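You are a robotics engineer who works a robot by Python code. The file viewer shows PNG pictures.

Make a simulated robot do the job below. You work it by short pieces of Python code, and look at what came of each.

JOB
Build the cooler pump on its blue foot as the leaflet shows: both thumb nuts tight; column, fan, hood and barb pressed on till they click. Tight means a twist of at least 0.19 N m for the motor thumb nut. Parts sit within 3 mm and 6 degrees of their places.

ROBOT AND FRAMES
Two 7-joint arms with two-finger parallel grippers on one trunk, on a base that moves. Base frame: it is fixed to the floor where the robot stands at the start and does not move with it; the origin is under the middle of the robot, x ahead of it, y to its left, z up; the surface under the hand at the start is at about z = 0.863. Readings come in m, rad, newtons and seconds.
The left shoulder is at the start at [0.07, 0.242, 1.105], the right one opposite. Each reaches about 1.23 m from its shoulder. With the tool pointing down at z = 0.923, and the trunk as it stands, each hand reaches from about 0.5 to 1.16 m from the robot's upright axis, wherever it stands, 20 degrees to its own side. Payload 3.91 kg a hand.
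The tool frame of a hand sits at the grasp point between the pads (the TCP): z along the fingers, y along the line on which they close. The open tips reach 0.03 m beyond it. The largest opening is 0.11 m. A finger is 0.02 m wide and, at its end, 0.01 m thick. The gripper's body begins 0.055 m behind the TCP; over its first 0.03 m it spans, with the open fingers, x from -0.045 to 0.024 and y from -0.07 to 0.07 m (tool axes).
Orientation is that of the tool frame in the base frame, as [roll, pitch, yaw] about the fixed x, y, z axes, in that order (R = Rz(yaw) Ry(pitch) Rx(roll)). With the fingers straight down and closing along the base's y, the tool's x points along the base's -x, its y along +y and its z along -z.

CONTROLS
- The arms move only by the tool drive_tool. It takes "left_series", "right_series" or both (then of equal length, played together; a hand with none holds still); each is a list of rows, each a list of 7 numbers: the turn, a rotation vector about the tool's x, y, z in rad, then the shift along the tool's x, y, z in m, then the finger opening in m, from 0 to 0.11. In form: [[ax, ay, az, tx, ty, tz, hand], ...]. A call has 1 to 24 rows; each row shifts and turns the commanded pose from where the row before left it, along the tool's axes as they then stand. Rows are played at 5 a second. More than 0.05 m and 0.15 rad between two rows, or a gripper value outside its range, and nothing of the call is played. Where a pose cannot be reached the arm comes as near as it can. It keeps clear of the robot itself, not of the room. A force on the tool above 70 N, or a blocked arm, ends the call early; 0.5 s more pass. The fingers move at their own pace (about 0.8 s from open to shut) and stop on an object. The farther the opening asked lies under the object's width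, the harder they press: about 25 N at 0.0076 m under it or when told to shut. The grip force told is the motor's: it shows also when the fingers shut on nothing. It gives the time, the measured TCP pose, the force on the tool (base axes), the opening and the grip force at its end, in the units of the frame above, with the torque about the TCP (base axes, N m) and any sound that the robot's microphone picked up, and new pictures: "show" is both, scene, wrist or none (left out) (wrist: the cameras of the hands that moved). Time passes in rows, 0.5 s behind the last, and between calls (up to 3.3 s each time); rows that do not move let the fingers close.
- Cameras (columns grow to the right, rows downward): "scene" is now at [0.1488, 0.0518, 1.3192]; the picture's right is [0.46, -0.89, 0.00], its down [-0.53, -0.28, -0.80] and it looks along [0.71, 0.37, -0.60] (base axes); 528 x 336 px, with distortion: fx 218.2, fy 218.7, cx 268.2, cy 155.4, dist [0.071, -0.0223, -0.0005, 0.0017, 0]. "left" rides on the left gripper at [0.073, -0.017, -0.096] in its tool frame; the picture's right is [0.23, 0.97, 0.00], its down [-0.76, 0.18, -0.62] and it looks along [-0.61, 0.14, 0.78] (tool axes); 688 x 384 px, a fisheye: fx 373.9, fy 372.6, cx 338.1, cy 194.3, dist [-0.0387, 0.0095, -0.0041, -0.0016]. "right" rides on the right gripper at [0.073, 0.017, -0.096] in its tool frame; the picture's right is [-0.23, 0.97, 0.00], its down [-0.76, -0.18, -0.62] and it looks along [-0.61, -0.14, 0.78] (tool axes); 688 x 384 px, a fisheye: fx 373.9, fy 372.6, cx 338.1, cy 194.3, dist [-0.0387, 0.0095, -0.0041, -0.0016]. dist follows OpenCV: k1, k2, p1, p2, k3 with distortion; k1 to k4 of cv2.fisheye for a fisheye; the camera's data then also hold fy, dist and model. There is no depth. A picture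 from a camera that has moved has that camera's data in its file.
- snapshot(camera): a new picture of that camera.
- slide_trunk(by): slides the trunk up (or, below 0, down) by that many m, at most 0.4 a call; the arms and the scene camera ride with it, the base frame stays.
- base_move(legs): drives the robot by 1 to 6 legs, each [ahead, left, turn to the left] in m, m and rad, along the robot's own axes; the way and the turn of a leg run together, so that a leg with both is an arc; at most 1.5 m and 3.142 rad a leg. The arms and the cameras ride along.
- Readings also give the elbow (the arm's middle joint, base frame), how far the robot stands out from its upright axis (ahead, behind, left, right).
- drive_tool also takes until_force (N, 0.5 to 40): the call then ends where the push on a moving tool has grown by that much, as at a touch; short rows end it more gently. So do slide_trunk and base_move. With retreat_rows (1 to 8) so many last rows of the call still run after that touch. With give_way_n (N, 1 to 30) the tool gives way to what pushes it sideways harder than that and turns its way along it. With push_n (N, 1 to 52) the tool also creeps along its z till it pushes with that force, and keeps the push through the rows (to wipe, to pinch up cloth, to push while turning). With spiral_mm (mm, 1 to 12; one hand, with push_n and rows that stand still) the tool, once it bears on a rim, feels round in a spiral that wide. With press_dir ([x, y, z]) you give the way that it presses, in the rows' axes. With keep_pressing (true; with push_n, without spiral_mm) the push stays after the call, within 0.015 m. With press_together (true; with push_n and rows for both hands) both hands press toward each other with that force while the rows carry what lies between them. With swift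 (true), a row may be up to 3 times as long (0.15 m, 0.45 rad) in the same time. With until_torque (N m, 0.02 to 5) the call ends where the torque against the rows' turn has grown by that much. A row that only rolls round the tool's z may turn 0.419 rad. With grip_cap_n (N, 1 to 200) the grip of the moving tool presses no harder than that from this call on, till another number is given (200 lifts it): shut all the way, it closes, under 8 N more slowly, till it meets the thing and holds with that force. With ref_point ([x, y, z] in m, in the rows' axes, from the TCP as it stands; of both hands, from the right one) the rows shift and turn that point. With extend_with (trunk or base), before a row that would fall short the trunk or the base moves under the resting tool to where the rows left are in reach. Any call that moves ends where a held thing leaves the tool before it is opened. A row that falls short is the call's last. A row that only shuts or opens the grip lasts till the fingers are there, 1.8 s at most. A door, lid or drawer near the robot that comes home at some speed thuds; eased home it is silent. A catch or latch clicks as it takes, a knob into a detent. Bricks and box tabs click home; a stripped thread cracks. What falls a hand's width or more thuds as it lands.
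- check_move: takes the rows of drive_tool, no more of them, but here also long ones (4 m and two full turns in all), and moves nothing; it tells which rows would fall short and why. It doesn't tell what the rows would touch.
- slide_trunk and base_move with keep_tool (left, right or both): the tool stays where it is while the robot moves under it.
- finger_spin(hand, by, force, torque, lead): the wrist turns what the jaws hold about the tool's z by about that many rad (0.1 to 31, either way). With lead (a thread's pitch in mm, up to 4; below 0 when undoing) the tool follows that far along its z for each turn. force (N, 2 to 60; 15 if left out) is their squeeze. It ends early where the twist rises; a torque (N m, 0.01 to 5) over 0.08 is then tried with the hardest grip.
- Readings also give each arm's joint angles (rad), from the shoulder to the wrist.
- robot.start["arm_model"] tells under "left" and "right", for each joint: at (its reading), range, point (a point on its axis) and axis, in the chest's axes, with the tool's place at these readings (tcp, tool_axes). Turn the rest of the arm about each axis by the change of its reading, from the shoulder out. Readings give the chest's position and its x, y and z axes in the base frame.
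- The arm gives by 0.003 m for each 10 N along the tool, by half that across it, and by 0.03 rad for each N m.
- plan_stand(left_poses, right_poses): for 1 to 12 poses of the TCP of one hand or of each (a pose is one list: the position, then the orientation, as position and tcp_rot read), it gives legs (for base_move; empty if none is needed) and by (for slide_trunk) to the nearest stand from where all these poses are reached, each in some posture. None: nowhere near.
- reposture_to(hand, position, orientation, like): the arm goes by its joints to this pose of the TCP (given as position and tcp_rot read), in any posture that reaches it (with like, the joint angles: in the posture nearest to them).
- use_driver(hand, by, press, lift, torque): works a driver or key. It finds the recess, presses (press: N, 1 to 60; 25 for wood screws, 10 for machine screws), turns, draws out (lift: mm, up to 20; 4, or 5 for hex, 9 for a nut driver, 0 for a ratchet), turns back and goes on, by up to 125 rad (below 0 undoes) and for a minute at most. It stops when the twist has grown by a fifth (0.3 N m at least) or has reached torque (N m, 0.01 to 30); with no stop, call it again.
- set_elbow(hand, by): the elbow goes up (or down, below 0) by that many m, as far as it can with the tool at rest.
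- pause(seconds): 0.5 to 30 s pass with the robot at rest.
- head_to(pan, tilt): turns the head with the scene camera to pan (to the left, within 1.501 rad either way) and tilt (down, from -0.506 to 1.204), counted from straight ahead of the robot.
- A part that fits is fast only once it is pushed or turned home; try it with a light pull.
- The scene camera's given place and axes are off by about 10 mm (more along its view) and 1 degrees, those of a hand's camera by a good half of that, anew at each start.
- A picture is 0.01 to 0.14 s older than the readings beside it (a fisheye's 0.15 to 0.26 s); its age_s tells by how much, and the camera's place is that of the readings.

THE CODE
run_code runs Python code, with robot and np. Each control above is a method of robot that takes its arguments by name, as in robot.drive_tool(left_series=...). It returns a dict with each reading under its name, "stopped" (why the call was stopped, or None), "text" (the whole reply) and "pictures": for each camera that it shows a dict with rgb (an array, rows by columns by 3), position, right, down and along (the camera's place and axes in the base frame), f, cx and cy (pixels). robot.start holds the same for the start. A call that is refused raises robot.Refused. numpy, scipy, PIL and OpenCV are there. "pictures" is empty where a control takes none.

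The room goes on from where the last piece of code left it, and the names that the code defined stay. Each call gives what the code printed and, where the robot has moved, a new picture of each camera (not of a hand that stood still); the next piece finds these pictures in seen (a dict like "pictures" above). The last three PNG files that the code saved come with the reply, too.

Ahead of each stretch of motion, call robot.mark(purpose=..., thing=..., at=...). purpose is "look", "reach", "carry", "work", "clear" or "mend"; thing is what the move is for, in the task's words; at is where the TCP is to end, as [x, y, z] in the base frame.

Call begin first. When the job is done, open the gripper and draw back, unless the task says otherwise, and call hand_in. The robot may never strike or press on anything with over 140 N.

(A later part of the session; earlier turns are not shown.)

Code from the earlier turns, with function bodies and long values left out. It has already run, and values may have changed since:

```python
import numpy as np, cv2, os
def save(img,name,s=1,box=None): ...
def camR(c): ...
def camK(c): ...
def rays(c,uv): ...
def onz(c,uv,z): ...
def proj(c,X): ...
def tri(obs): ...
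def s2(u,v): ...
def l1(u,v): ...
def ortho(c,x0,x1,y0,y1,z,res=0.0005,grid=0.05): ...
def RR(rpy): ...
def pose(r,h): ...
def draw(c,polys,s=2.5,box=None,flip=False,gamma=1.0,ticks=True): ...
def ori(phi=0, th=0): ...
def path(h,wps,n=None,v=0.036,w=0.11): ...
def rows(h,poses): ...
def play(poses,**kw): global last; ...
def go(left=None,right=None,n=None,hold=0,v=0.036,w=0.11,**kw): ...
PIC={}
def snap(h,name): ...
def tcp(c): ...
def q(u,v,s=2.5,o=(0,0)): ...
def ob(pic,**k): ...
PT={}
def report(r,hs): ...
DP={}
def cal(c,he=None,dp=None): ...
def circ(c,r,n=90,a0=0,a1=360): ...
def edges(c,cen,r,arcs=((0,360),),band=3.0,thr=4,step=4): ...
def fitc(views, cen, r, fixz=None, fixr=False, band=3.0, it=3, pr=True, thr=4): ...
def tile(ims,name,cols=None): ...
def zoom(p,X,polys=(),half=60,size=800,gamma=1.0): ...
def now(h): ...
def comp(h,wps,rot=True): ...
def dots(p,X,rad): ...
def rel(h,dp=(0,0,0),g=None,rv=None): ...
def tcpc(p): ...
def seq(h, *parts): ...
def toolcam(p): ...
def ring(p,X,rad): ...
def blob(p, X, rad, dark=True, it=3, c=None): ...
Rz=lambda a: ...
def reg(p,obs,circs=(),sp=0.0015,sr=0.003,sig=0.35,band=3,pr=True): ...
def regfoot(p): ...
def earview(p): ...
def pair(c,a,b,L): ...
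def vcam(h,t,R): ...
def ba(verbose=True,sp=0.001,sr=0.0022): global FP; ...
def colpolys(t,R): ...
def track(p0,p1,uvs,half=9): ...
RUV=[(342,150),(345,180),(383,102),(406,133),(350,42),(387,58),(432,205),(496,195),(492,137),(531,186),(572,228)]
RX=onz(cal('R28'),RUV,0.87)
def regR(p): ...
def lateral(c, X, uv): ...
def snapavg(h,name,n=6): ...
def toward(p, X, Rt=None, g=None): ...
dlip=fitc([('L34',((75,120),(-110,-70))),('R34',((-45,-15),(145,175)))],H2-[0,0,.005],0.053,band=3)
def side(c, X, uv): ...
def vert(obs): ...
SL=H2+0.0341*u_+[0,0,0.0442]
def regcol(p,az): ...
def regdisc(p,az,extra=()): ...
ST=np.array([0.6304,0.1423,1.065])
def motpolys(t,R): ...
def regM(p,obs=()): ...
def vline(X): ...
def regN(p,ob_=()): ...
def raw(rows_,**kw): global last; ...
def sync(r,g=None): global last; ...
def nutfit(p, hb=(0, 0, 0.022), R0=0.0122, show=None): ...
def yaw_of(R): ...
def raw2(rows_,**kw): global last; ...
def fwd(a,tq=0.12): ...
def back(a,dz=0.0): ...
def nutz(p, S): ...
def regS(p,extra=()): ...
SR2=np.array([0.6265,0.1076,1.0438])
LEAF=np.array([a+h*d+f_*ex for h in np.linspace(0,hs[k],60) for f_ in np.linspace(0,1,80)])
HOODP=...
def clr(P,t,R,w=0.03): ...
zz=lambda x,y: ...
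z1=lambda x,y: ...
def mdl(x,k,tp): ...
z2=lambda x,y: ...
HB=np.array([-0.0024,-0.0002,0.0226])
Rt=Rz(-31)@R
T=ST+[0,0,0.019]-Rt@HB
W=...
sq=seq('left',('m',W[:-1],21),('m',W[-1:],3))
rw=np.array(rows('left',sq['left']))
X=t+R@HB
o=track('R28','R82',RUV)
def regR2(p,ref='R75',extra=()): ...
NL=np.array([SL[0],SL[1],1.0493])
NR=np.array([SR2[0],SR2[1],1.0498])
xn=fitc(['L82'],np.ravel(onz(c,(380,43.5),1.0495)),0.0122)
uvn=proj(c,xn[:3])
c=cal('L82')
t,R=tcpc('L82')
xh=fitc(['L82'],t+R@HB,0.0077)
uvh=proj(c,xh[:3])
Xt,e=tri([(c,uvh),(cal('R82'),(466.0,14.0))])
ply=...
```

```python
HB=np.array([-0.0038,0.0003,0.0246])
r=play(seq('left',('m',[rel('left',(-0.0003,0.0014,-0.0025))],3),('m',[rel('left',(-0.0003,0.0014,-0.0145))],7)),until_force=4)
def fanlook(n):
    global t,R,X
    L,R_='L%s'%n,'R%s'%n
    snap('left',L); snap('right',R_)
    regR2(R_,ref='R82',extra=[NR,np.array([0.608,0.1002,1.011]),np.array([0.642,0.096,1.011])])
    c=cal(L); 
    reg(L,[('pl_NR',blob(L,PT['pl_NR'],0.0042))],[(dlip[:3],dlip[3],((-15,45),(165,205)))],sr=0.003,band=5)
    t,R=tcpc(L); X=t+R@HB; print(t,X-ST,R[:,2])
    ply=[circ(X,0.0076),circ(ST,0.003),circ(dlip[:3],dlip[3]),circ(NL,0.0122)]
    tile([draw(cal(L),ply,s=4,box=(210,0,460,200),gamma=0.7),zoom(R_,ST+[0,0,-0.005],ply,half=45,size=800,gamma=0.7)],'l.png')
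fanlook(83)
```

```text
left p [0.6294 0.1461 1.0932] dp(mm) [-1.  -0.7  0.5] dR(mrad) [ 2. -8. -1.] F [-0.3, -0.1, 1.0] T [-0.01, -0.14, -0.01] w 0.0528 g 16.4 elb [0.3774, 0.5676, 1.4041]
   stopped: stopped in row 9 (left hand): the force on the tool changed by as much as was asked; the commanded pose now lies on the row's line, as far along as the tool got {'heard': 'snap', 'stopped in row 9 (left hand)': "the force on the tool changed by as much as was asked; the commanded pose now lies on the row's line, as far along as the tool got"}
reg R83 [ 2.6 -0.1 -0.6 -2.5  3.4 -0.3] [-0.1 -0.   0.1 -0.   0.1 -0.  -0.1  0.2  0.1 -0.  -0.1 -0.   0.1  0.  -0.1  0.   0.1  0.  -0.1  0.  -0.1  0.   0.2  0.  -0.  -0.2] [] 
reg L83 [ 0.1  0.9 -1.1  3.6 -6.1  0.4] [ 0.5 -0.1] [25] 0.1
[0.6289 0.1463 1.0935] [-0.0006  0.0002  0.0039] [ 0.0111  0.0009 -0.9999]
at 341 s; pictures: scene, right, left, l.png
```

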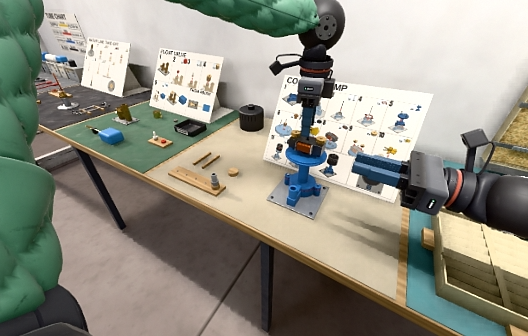

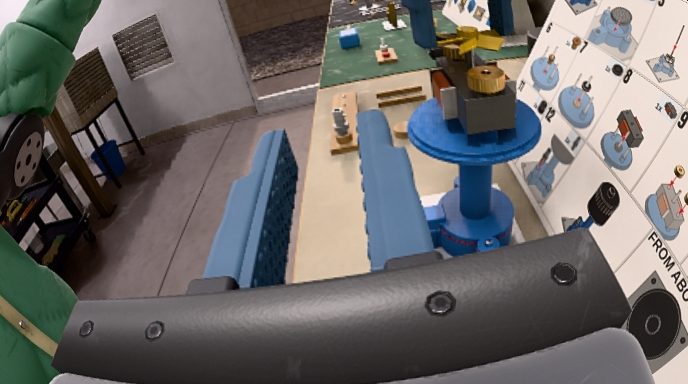

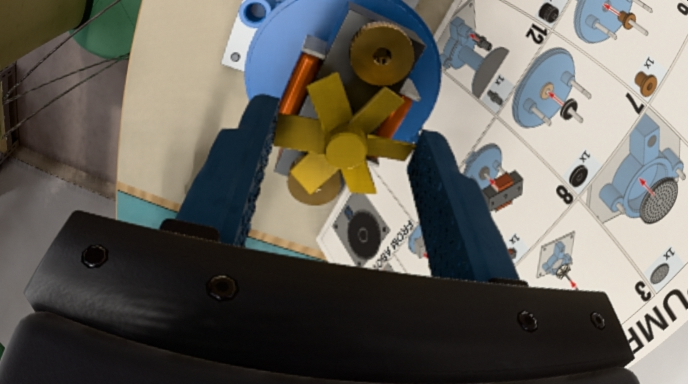

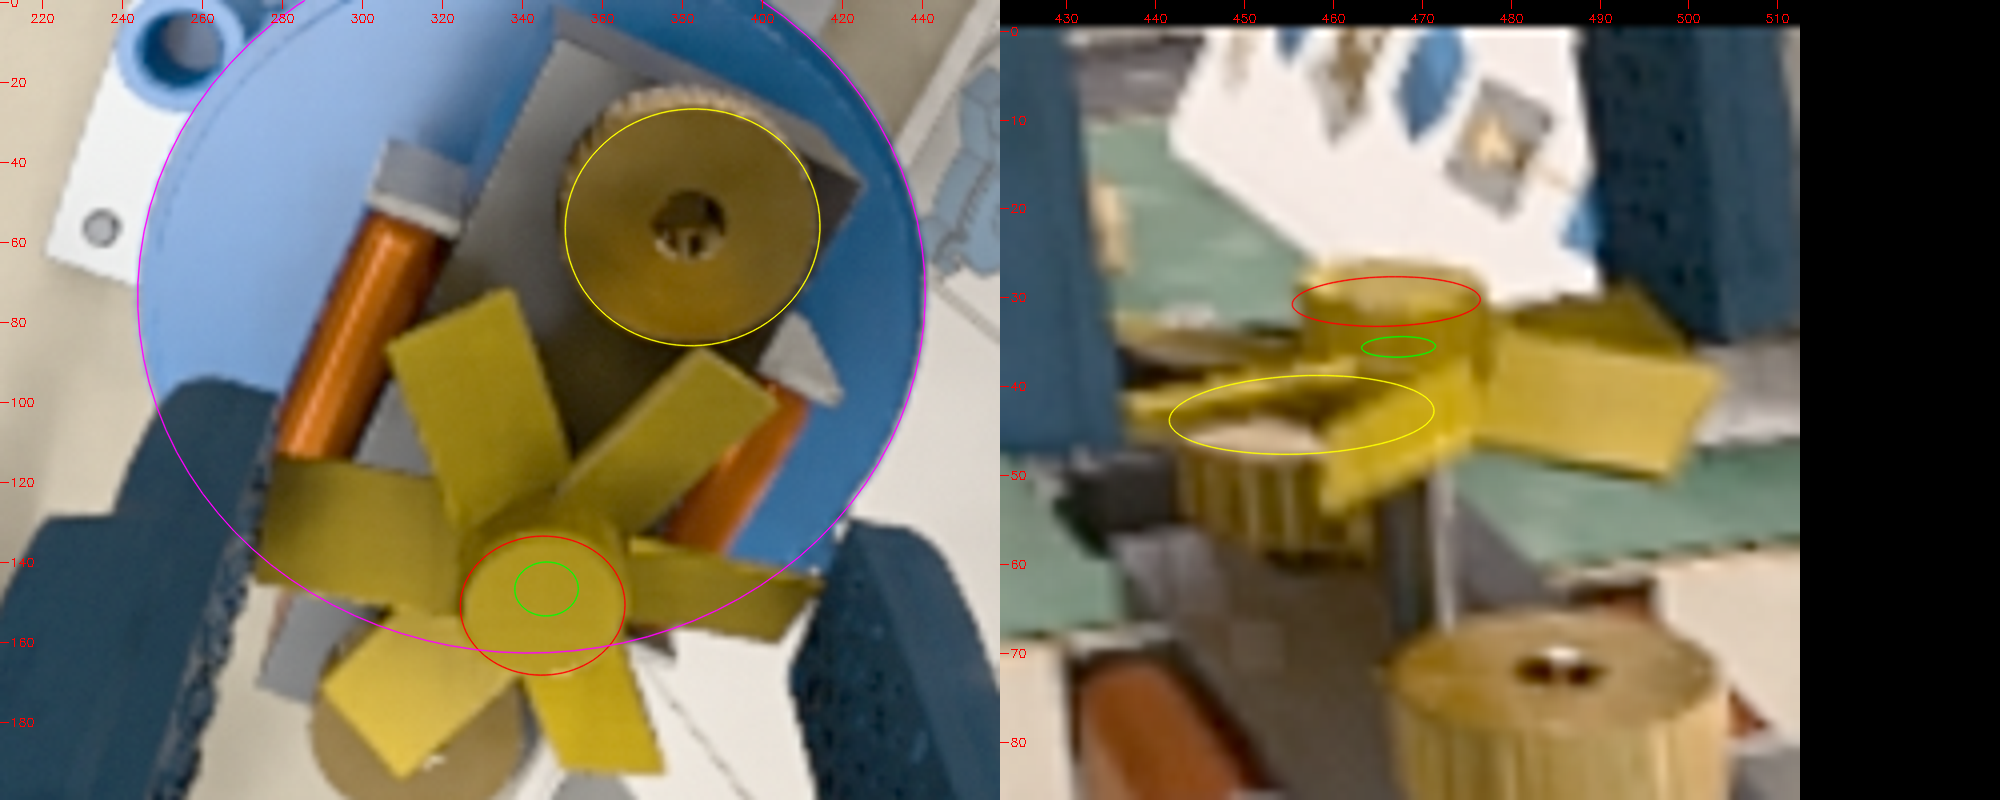

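View /workdir/runs/start0/l.png

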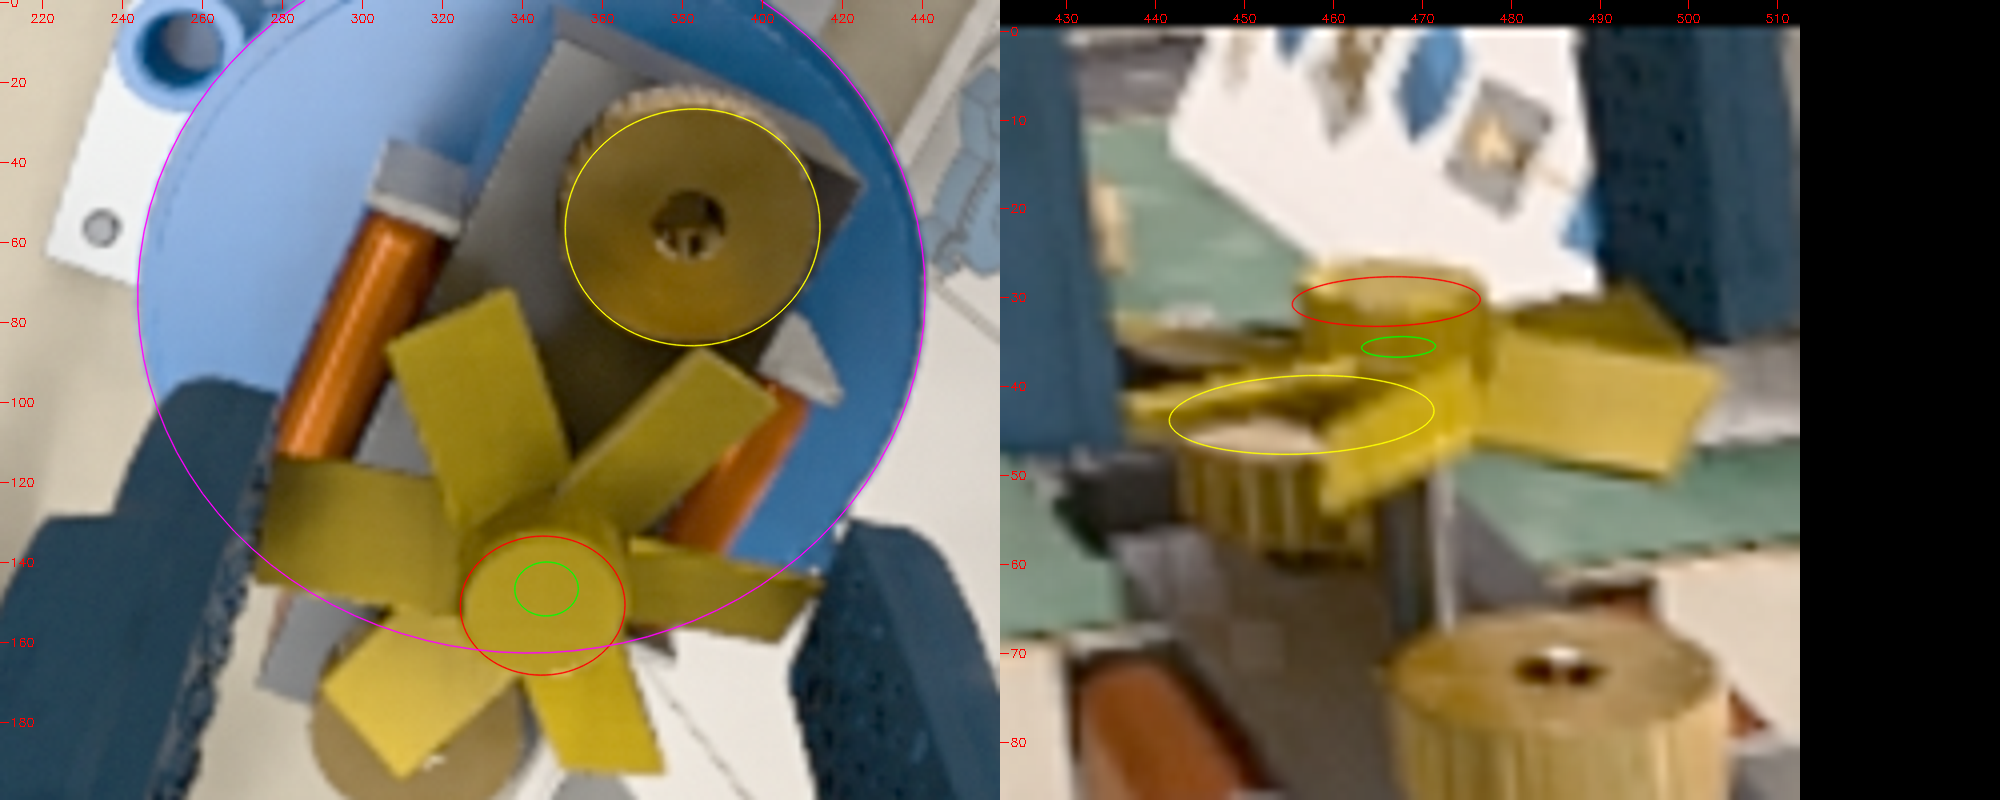

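```python
robot.mark(purpose='work',thing='fan',at=[0.6294,0.1461,1.092])
r=play(seq('left',('m',[rel('left',(0,0,-0.005))],5)),until_force=7)
fanlook(84); z84=X[2]
r=play(seq('left',('m',[rel('left',(0,0,0.0035))],5)),until_force=3)
fanlook(85); print(z84,X[2])
tile([zoom(p,ST+[0,0,-0.005],[circ(ST+[0,0,0.005],0.0076)],half=45,size=700,gamma=0.7) for p in('R83','R84','R85')],'l.png')
```

```text
left p [0.6295 0.1464 1.0927] dp(mm) [0.1 0.3 4.5] dR(mrad) [-0.  2. -2.] F [-0.4, -0.2, 2.1] T [-0.01, -0.01, 0.06] w 0.0528 g 16.4 elb [0.3752, 0.5685, 1.4057]
   stopped: stopped in row 5 (left hand): the force on the tool changed by as much as was asked; the commanded pose now lies on the row's line, as far along as the tool got {'stopped in row 5 (left hand)': "the force on the tool changed by as much as was asked; the commanded pose now lies on the row's line, as far along as the tool got"}
reg R84 [ 2.7 -0.3 -0.5 -2.5  3.5 -0.5] [ 0.  -0.   0.  -0.   0.   0.   0.   0.   0.   0.   0.   0.  -0.  -0.  -0.   0.  -0.   0.  -0.1  0.  -0.1  0.   0.   0.1  0.2 -0.1] [] 
reg L84 [-0.4  1.2 -0.2  2.8 -6.2  0.9] [ 0.6 -0. ] [25] 0.07
[0.6299 0.146  1.093 ] [ 0.0003 -0.      0.0034] [ 0.0076  0.0006 -1.    ]
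left p [0.6301 0.1454 1.0952] dp(mm) [ 0.6 -1.  -1. ] dR(mrad) [0. 0. 0.] F [0.7, 0.5, -0.3] T [0.01, -0.02, 0.02] w 0.0528 g 16.3 elb [0.3752, 0.5705, 1.4089]
reg R85 [ 2.8 -0.1 -0.7 -2.3  3.5 -0. ] [-0.1  0.   0.1  0.   0.1  0.1 -0.1 -0.1  0.2  0.  -0.   0.1 -0.1  0.1  0.1  0.1 -0.3 -0.3 -0.1 -0.1 -0.2  0.1 -0.  -0.   0.1 -0.   0.1 -0. ] [] 
reg L85 [-0.3  1.2 -1.9  3.5 -5.8  0.7] [ 0.5 -0. ] [25] 0.09
[0.6292 0.1458 1.0937] [-0.0003 -0.0003  0.0041] [ 0.009   0.0014 -1.    ]
1.0683818033071932 1.0690885093865323
at 344 s; pictures: scene, right
```

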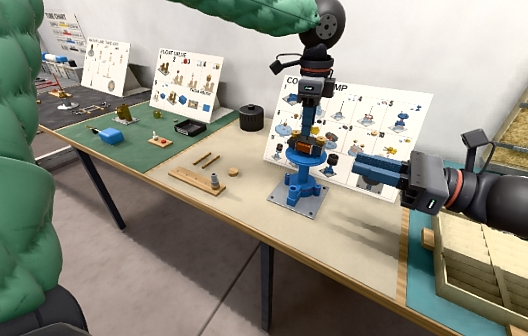

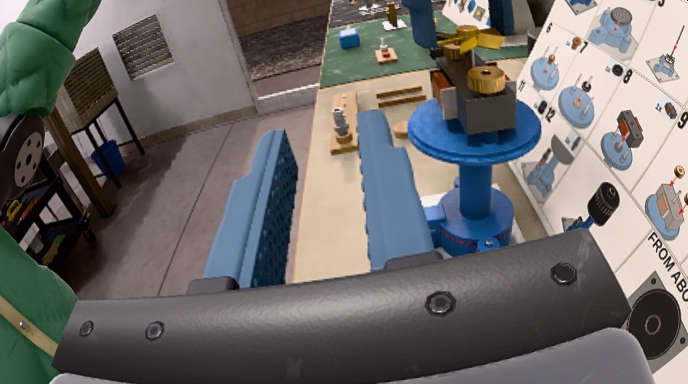

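View /workdir/runs/start0/l.png

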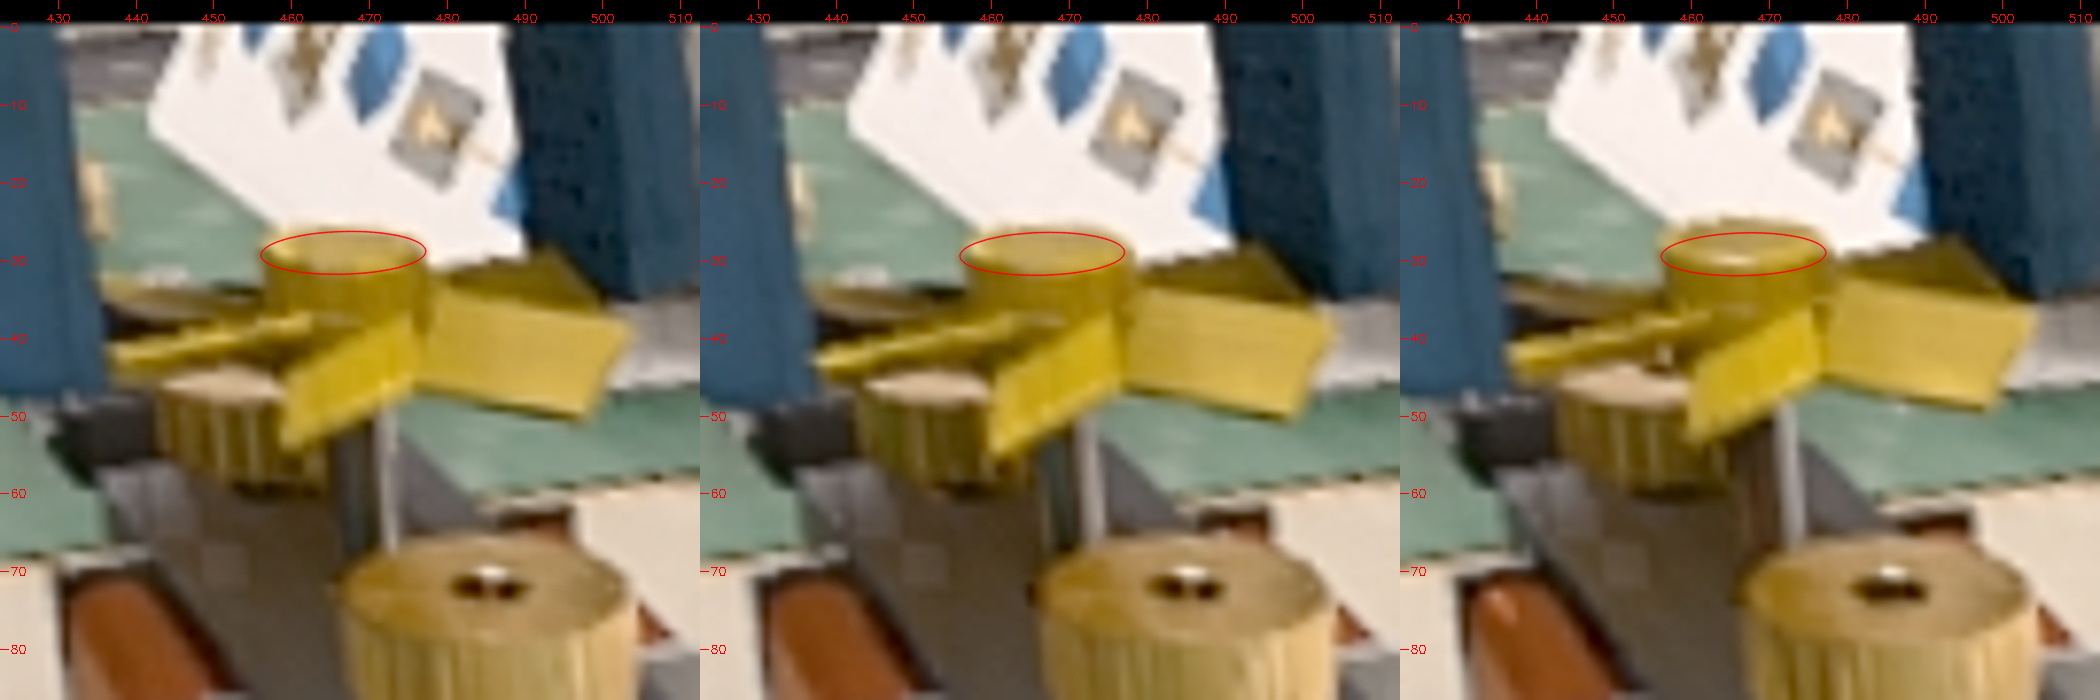

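```python
r=play(seq('left',('m',[rel('left',(0,0,0.004))],5),('h',2)),until_force=2.5)
print(r.get('left_mean force'))
fanlook(86)
tile([zoom(p,ST+[0,0,-0.005],[circ(ST+[0,0,0.005],0.0076)],half=45,size=700,gamma=0.7) for p in('R84','R86')],'l.png')
```

```text
left p [0.6281 0.1461 1.0972] dp(mm) [-1.4 -0.3 -3. ] dR(mrad) [0. 0. 0.] F [0.1, 0.6, -0.4] T [0.0, -0.02, 0.02] w 0.0528 g 16.6 elb [0.3749, 0.5696, 1.4074]
   stopped: stopped in row 6 (left hand): the force on the tool changed by as much as was asked; the commanded pose now lies on the row's line, as far along as the tool got {'heard': 'pop', 'stopped in row 6 (left hand)': "the force on the tool changed by as much as was asked; the commanded pose now lies on the row's line, as far along as the tool got"}
None
reg R86 [ 2.5  0.  -0.3 -2.4  3.4  0.2] [-0.   0.2 -0.  -0.   0.1 -0.  -0.2 -0.2  0.1  0.1  0.1  0.1  0.2  0.1 -0.1  0.1 -0.3 -0.2 -0.1 -0.1 -0.1  0.1  0.1  0.1  0.1 -0.1] [] 
reg L86 [-1.1  1.2 -1.1  2.7 -5.9  0.8] [ 0.7 -0. ] [24] 0.08
[0.6286 0.1463 1.0983] [-0.001   0.0003  0.0087] [ 0.0093  0.0015 -1.    ]
at 346 s; pictures: scene, left, l.png
```

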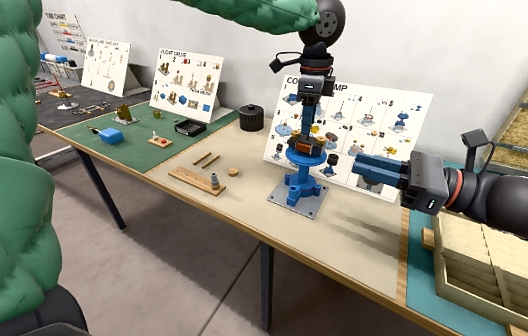

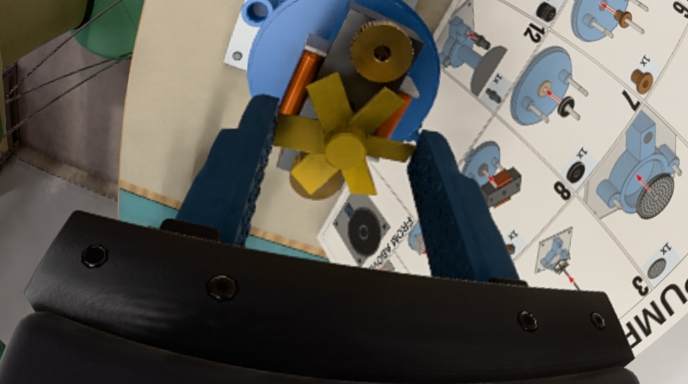

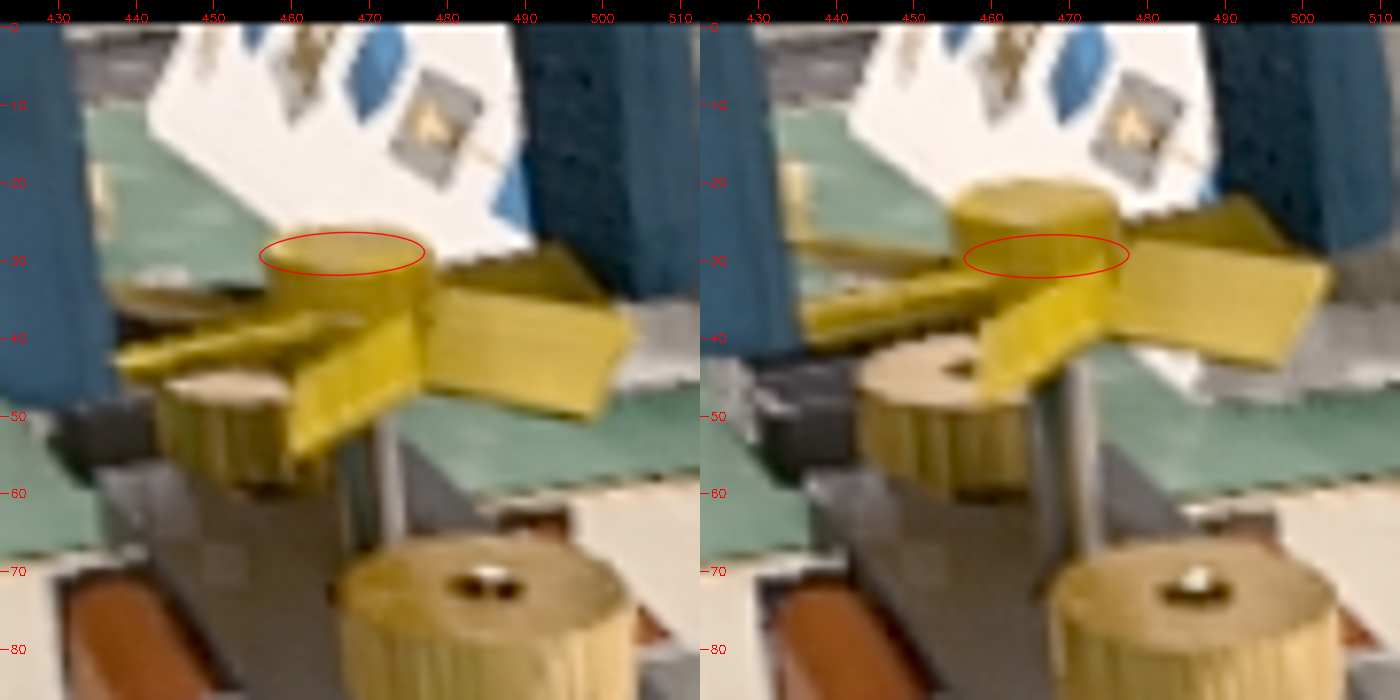

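```python
robot.mark(purpose='mend',thing='fan',at=[0.6294,0.1461,1.092])
r=play(seq('left',('m',[rel('left',(0.0008,0,0.009))],3),('h',1)))
fanlook(87)
c=cal('L87'); xh=fitc(['L87'],t+R@HB,0.0077); print(R.T@(xh[:3]-t),proj(c,xh[:3]),uvh)
tile([draw(cal(p),(),s=5,box=(260,60,440,210),gamma=0.7) for p in('L82','L87')],'a.png')
```

```text
left p [0.6302 0.1475 1.1077] dp(mm) [1.3 1.4 1.5] dR(mrad) [0. 0. 0.] F [0.0, 0.3, 0.2] T [-0.04, -0.01, 0.0] w 0.0528 g 16.2 elb [0.3725, 0.568, 1.4087]
reg R87 [ 2.6 -0.2 -0.7 -2.2  3.   0.2] [ 0.   0.  -0.  -0.1  0.   0.1 -0.2 -0.1  0.   0.   0.   0.1  0.  -0.1  0.   0.  -0.2 -0.   0.   0.   0.   0.1 -0.1 -0.   0.4 -0.  -0.   0. ] [] 
reg L87 [-1.   0.3 -1.2  3.4 -6.4 -0. ] [ 0.8 -0.1] [25] 0.07
[0.6301 0.1472 1.1075] [0.0005 0.0012 0.0179] [ 0.0083  0.0007 -1.    ]
['L87'] [ 630.93  142.97 1082.88    7.24] n [59] med 0.07
[-0.0043  0.0003  0.0246] [344.8567 152.5074] [345.0199 150.9448]
at 347 s; pictures: scene, left, l.png, a.png
```

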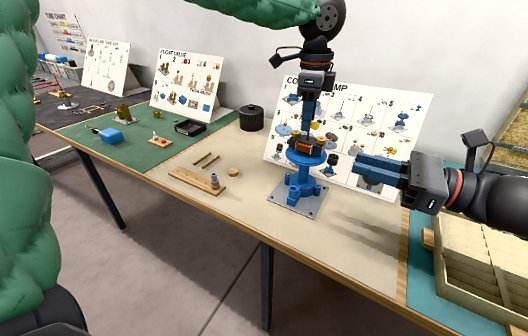

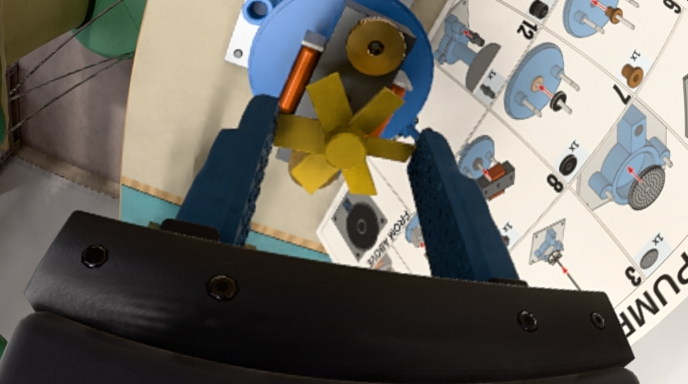

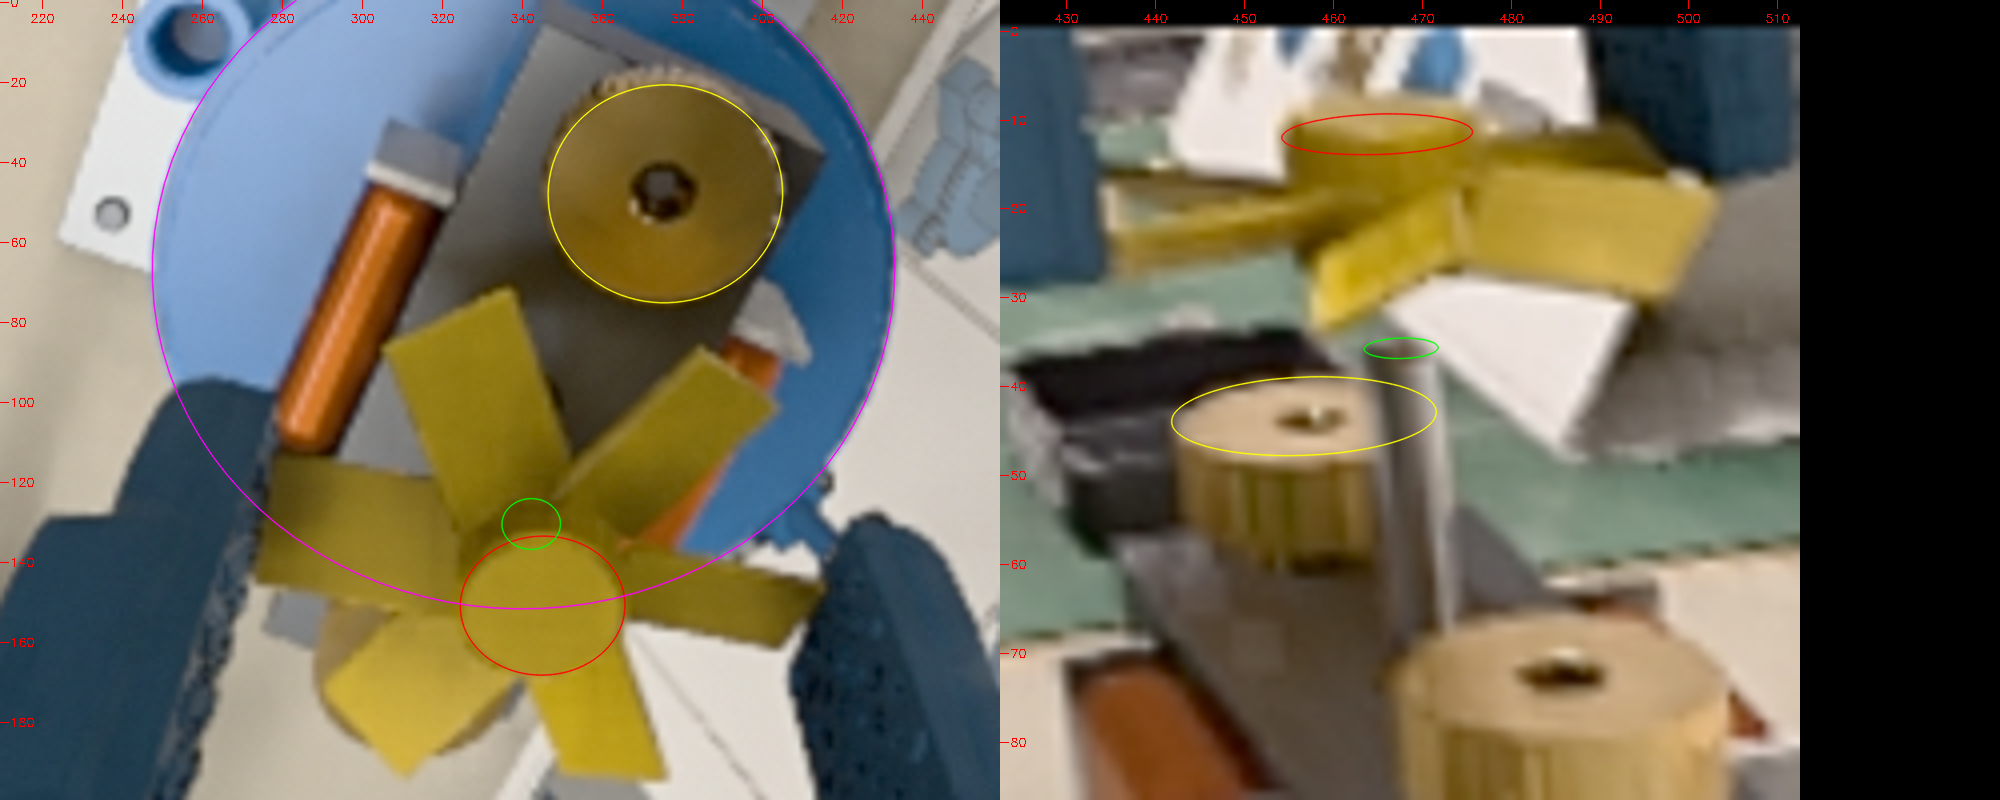

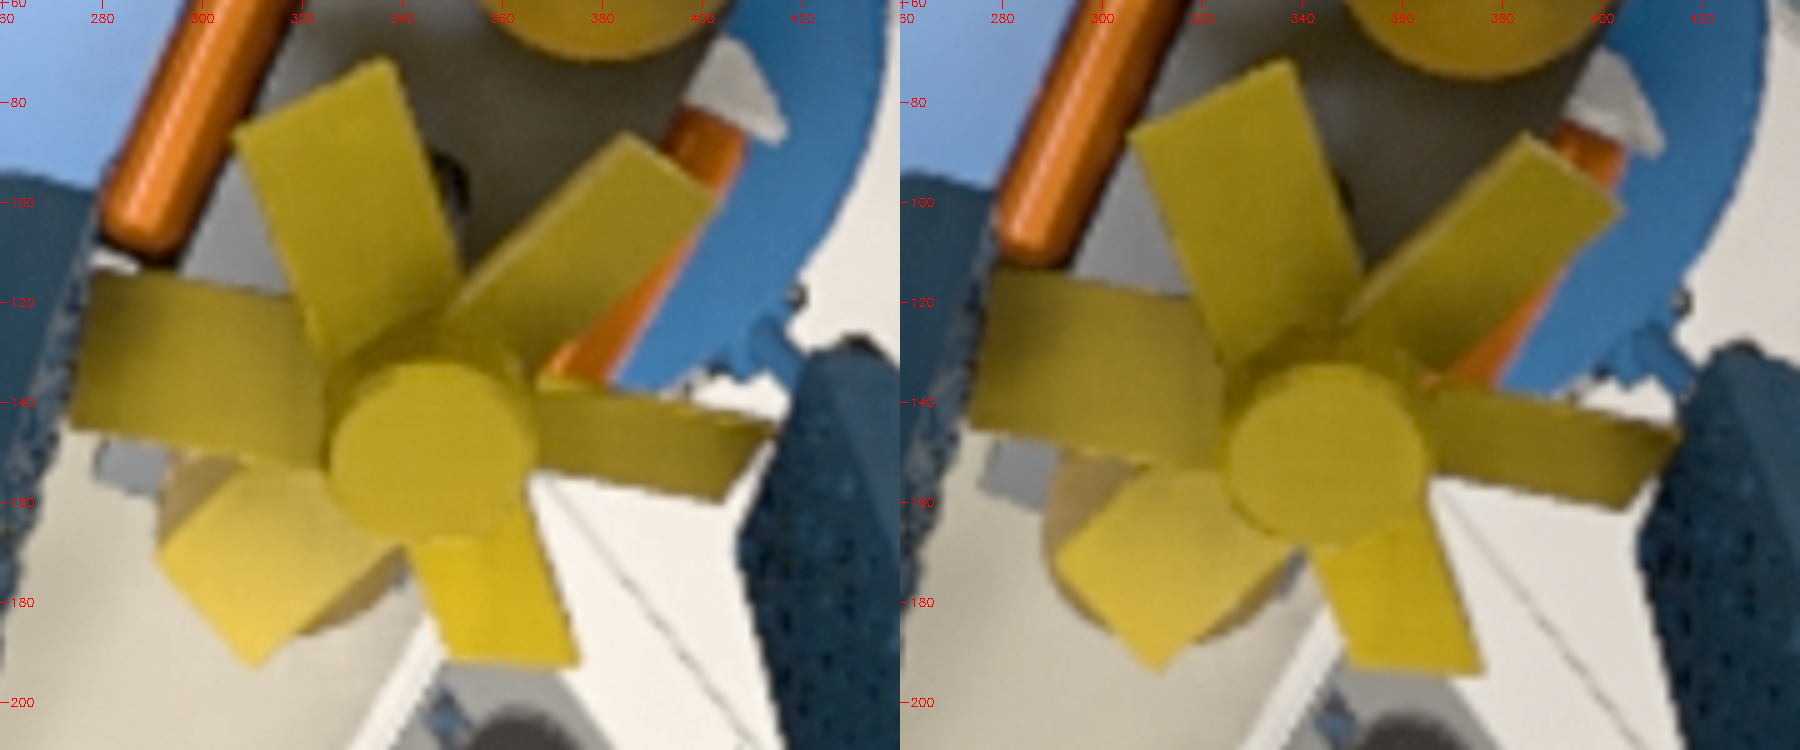

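View /workdir/runs/start0/l.png

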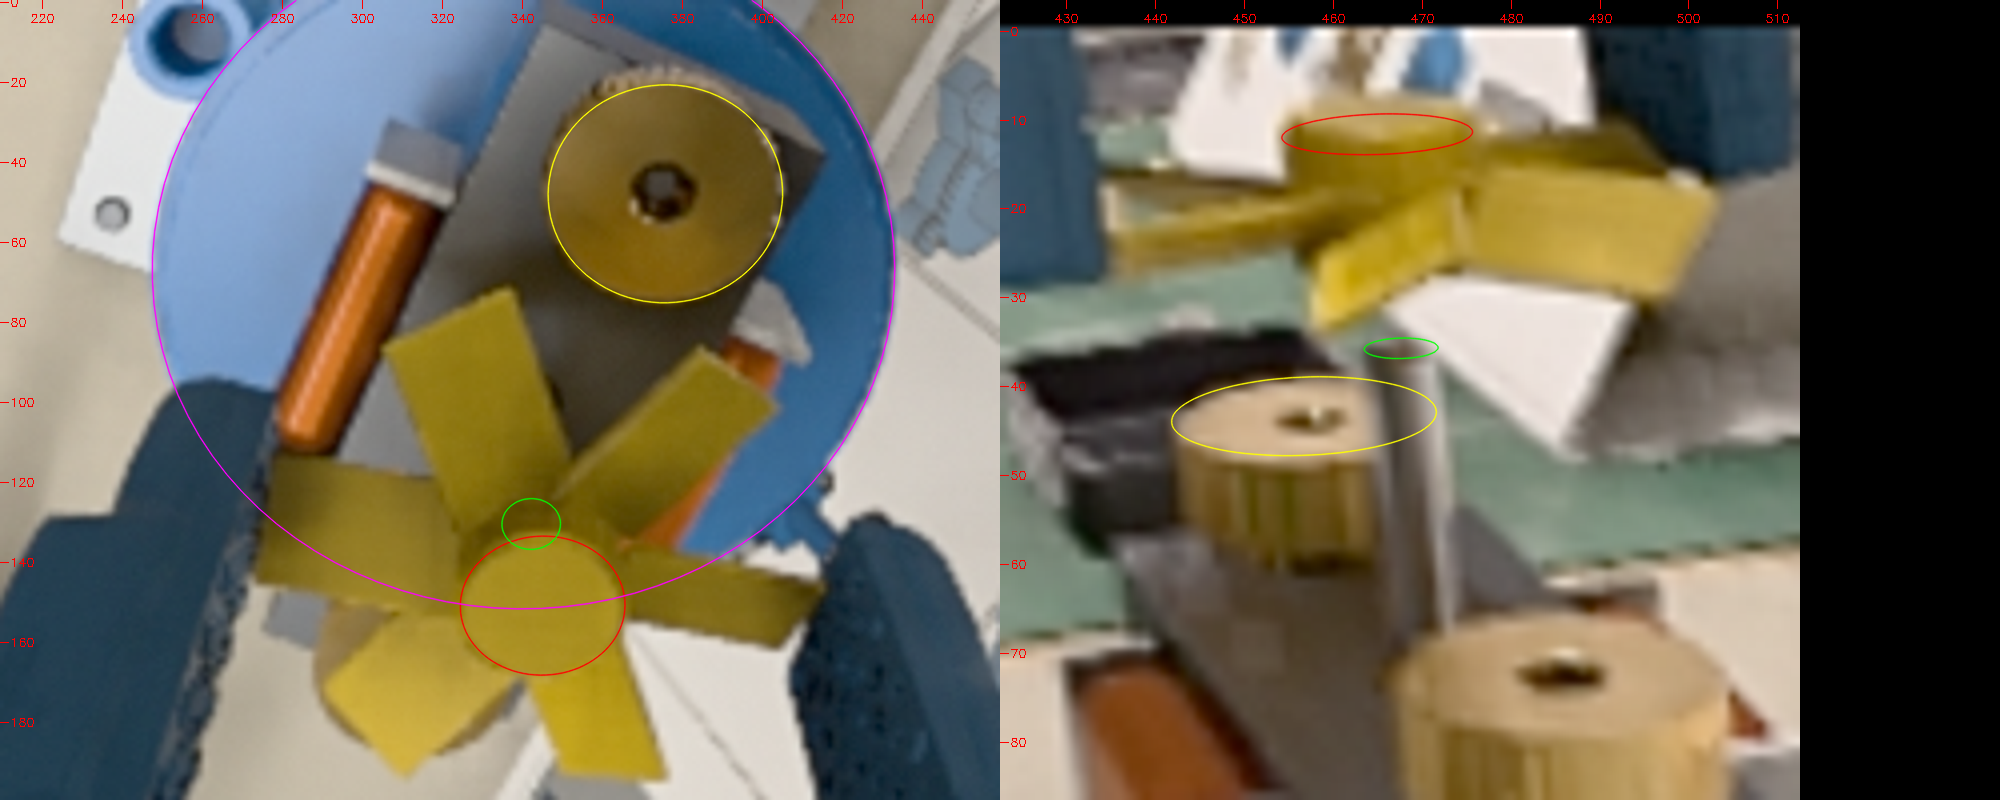

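```python
r=play(seq('left',('m',[rel('left',(-0.0005,-0.001,-0.005))],3),('m',[rel('left',(-0.0005,-0.001,-0.021))],10)),until_force=9)
fanlook(88)
```

```text
left p [0.6298 0.1461 1.0925] dp(mm) [1.4 1.  7.3] dR(mrad) [0. 0. 0.] F [-0.5, 0.7, 2.3] T [0.0, 0.01, 0.02] w 0.0528 g 16.2 elb [0.3752, 0.5688, 1.4059]
   stopped: stopped in row 12 (left hand): the force on the tool changed by as much as was asked; the commanded pose now lies on the row's line, as far along as the tool got {'heard': 'snap', 'stopped in row 12 (left hand)': "the force on the tool changed by as much as was asked; the commanded pose now lies on the row's line, as far along as the tool got"}
reg R88 [ 3.  -0.1 -0.8 -2.4  3.4 -0.2] [ 0.  -0.1 -0.  -0.1  0.1 -0.1  0.   0.1 -0.   0.2 -0.1 -0.  -0.1  0.1 -0.  -0.   0.2 -0.  -0.2 -0.  -0.2 -0.  -0.   0.1  0.2 -0.1] [] 
reg L88 [-0.2  2.5 -0.4  3.5 -6.3  1.1] [0.6 0. ] [25] 0.07
[0.6301 0.1455 1.0927] [ 0.0005 -0.0006  0.0031] [ 0.0082  0.0013 -1.    ]
at 350 s; pictures: scene, left, l.png
```

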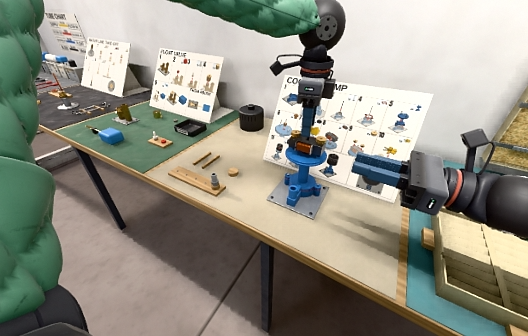

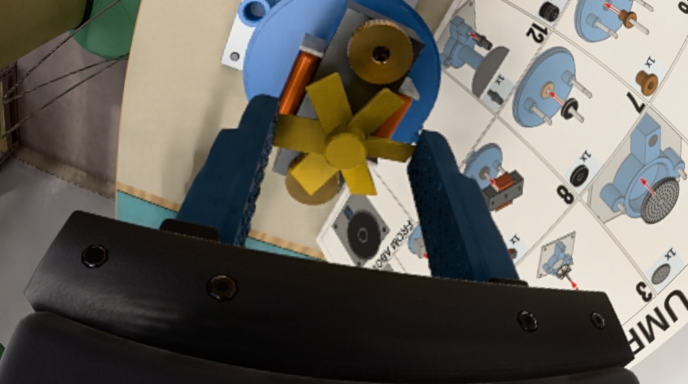

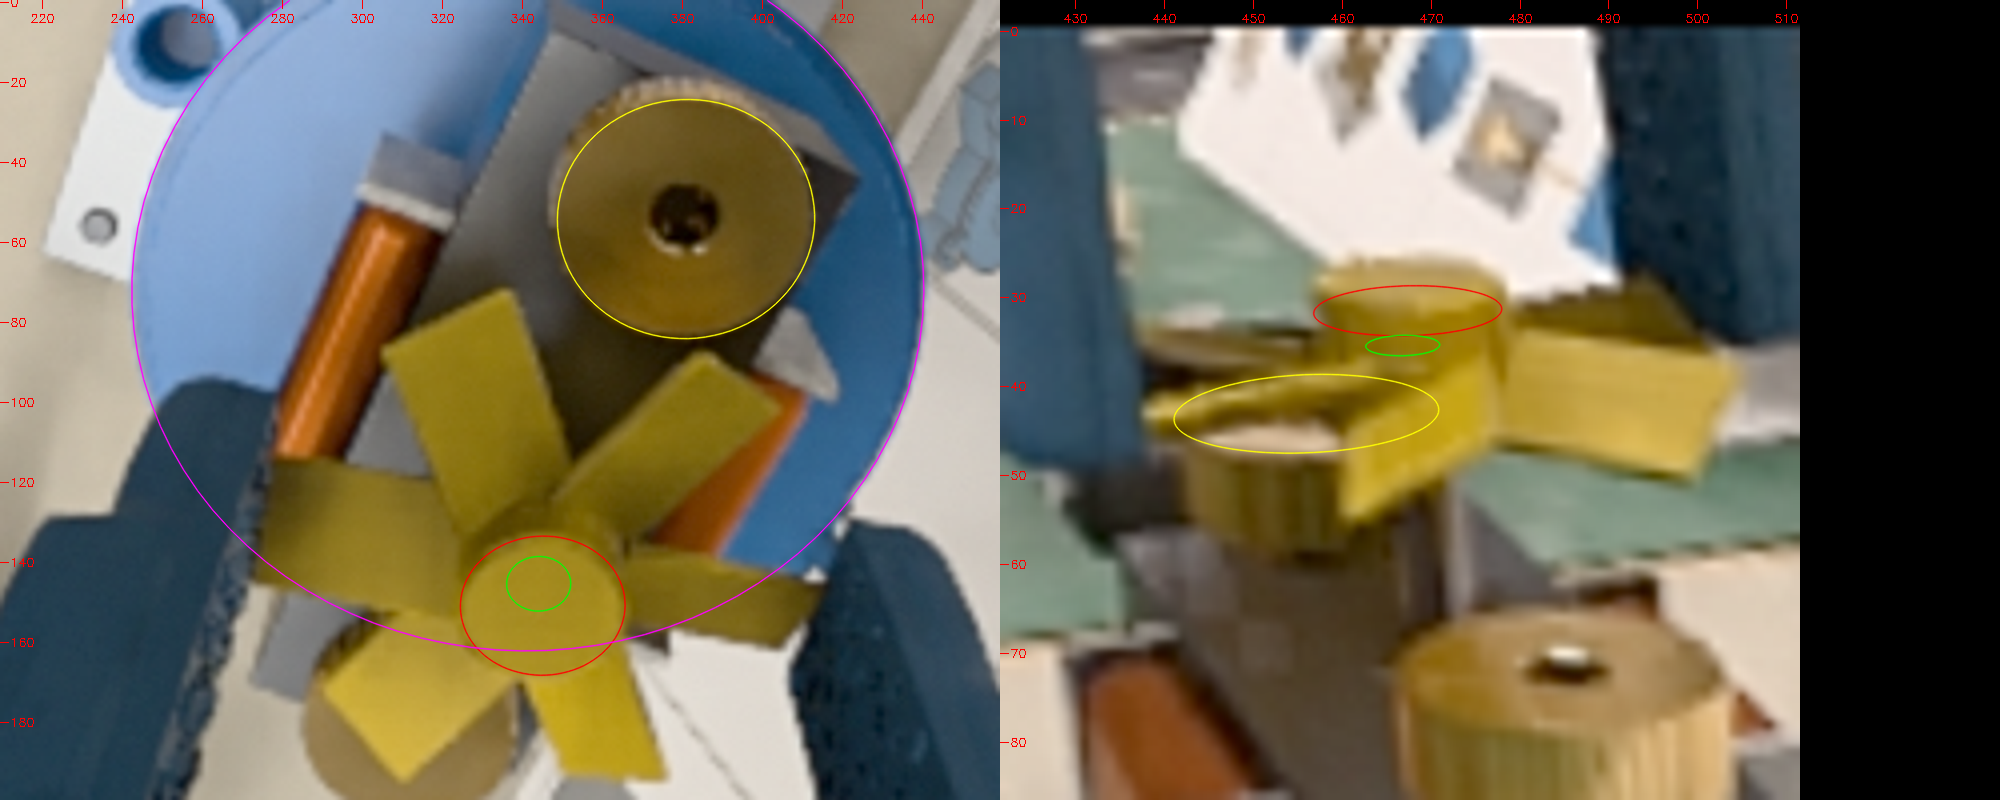

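```python
robot.mark(purpose='work',thing='fan',at=[0.6298,0.1461,1.096])
r=play(seq('left',('m',[rel('left',(-0.0003,0.0003,0.0038))],5),('h',3)),until_force=4)
print(r.get('left_mean force'),r.get('heard'))
fanlook(89)
tile([zoom(p,ST+[0,0,-0.005],[circ(ST+[0,0,0.005],0.0076)],half=45,size=700,gamma=0.7) for p in('R88','R89')],'l.png')
# hood geometry from the pictures taken beside it
tile([draw(cal(p),[circ([0.944,0.473,0.863],0.057),circ([0.944,0.473,0.948],0.057)],s=3.5,box=(450,0,688,230),gamma=0.5) for p in('L78','L81')],'a.png')
```

```text
left p [0.628  0.1458 1.0957] dp(mm) [-1.5 -0.6 -0.6] dR(mrad) [ 0. -2.  0.] F [0.7, 0.2, -0.4] T [0.01, -0.02, 0.02] w 0.0528 g 16.4 elb [0.3712, 0.5685, 1.4064]
   stopped: None {'left_mean force': [0.12, -0.19, -0.66], 'right_mean force': [-0.06, 0.18, -0.28]}
[0.12, -0.19, -0.66] None
reg R89 [ 2.7 -0.1 -0.5 -2.3  3.4  0.2] [ 0.   0.1  0.  -0.1  0.1  0.1 -0.2 -0.1  0.1  0.   0.1  0.1  0.  -0.1  0.  -0.  -0.4 -0.   0.   0.  -0.   0.  -0.  -0.1  0.1  0.1  0.1  0.1] [] 
reg L89 [ 0.   1.1 -0.6  3.7 -7.2  0.4] [ 0.5 -0.1] [24] 0.06
[0.6285 0.1464 1.0962] [-0.001   0.0003  0.0066] [ 0.0109  0.0015 -0.9999]
at 352 s; pictures: scene, left, l.png, a.png
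```

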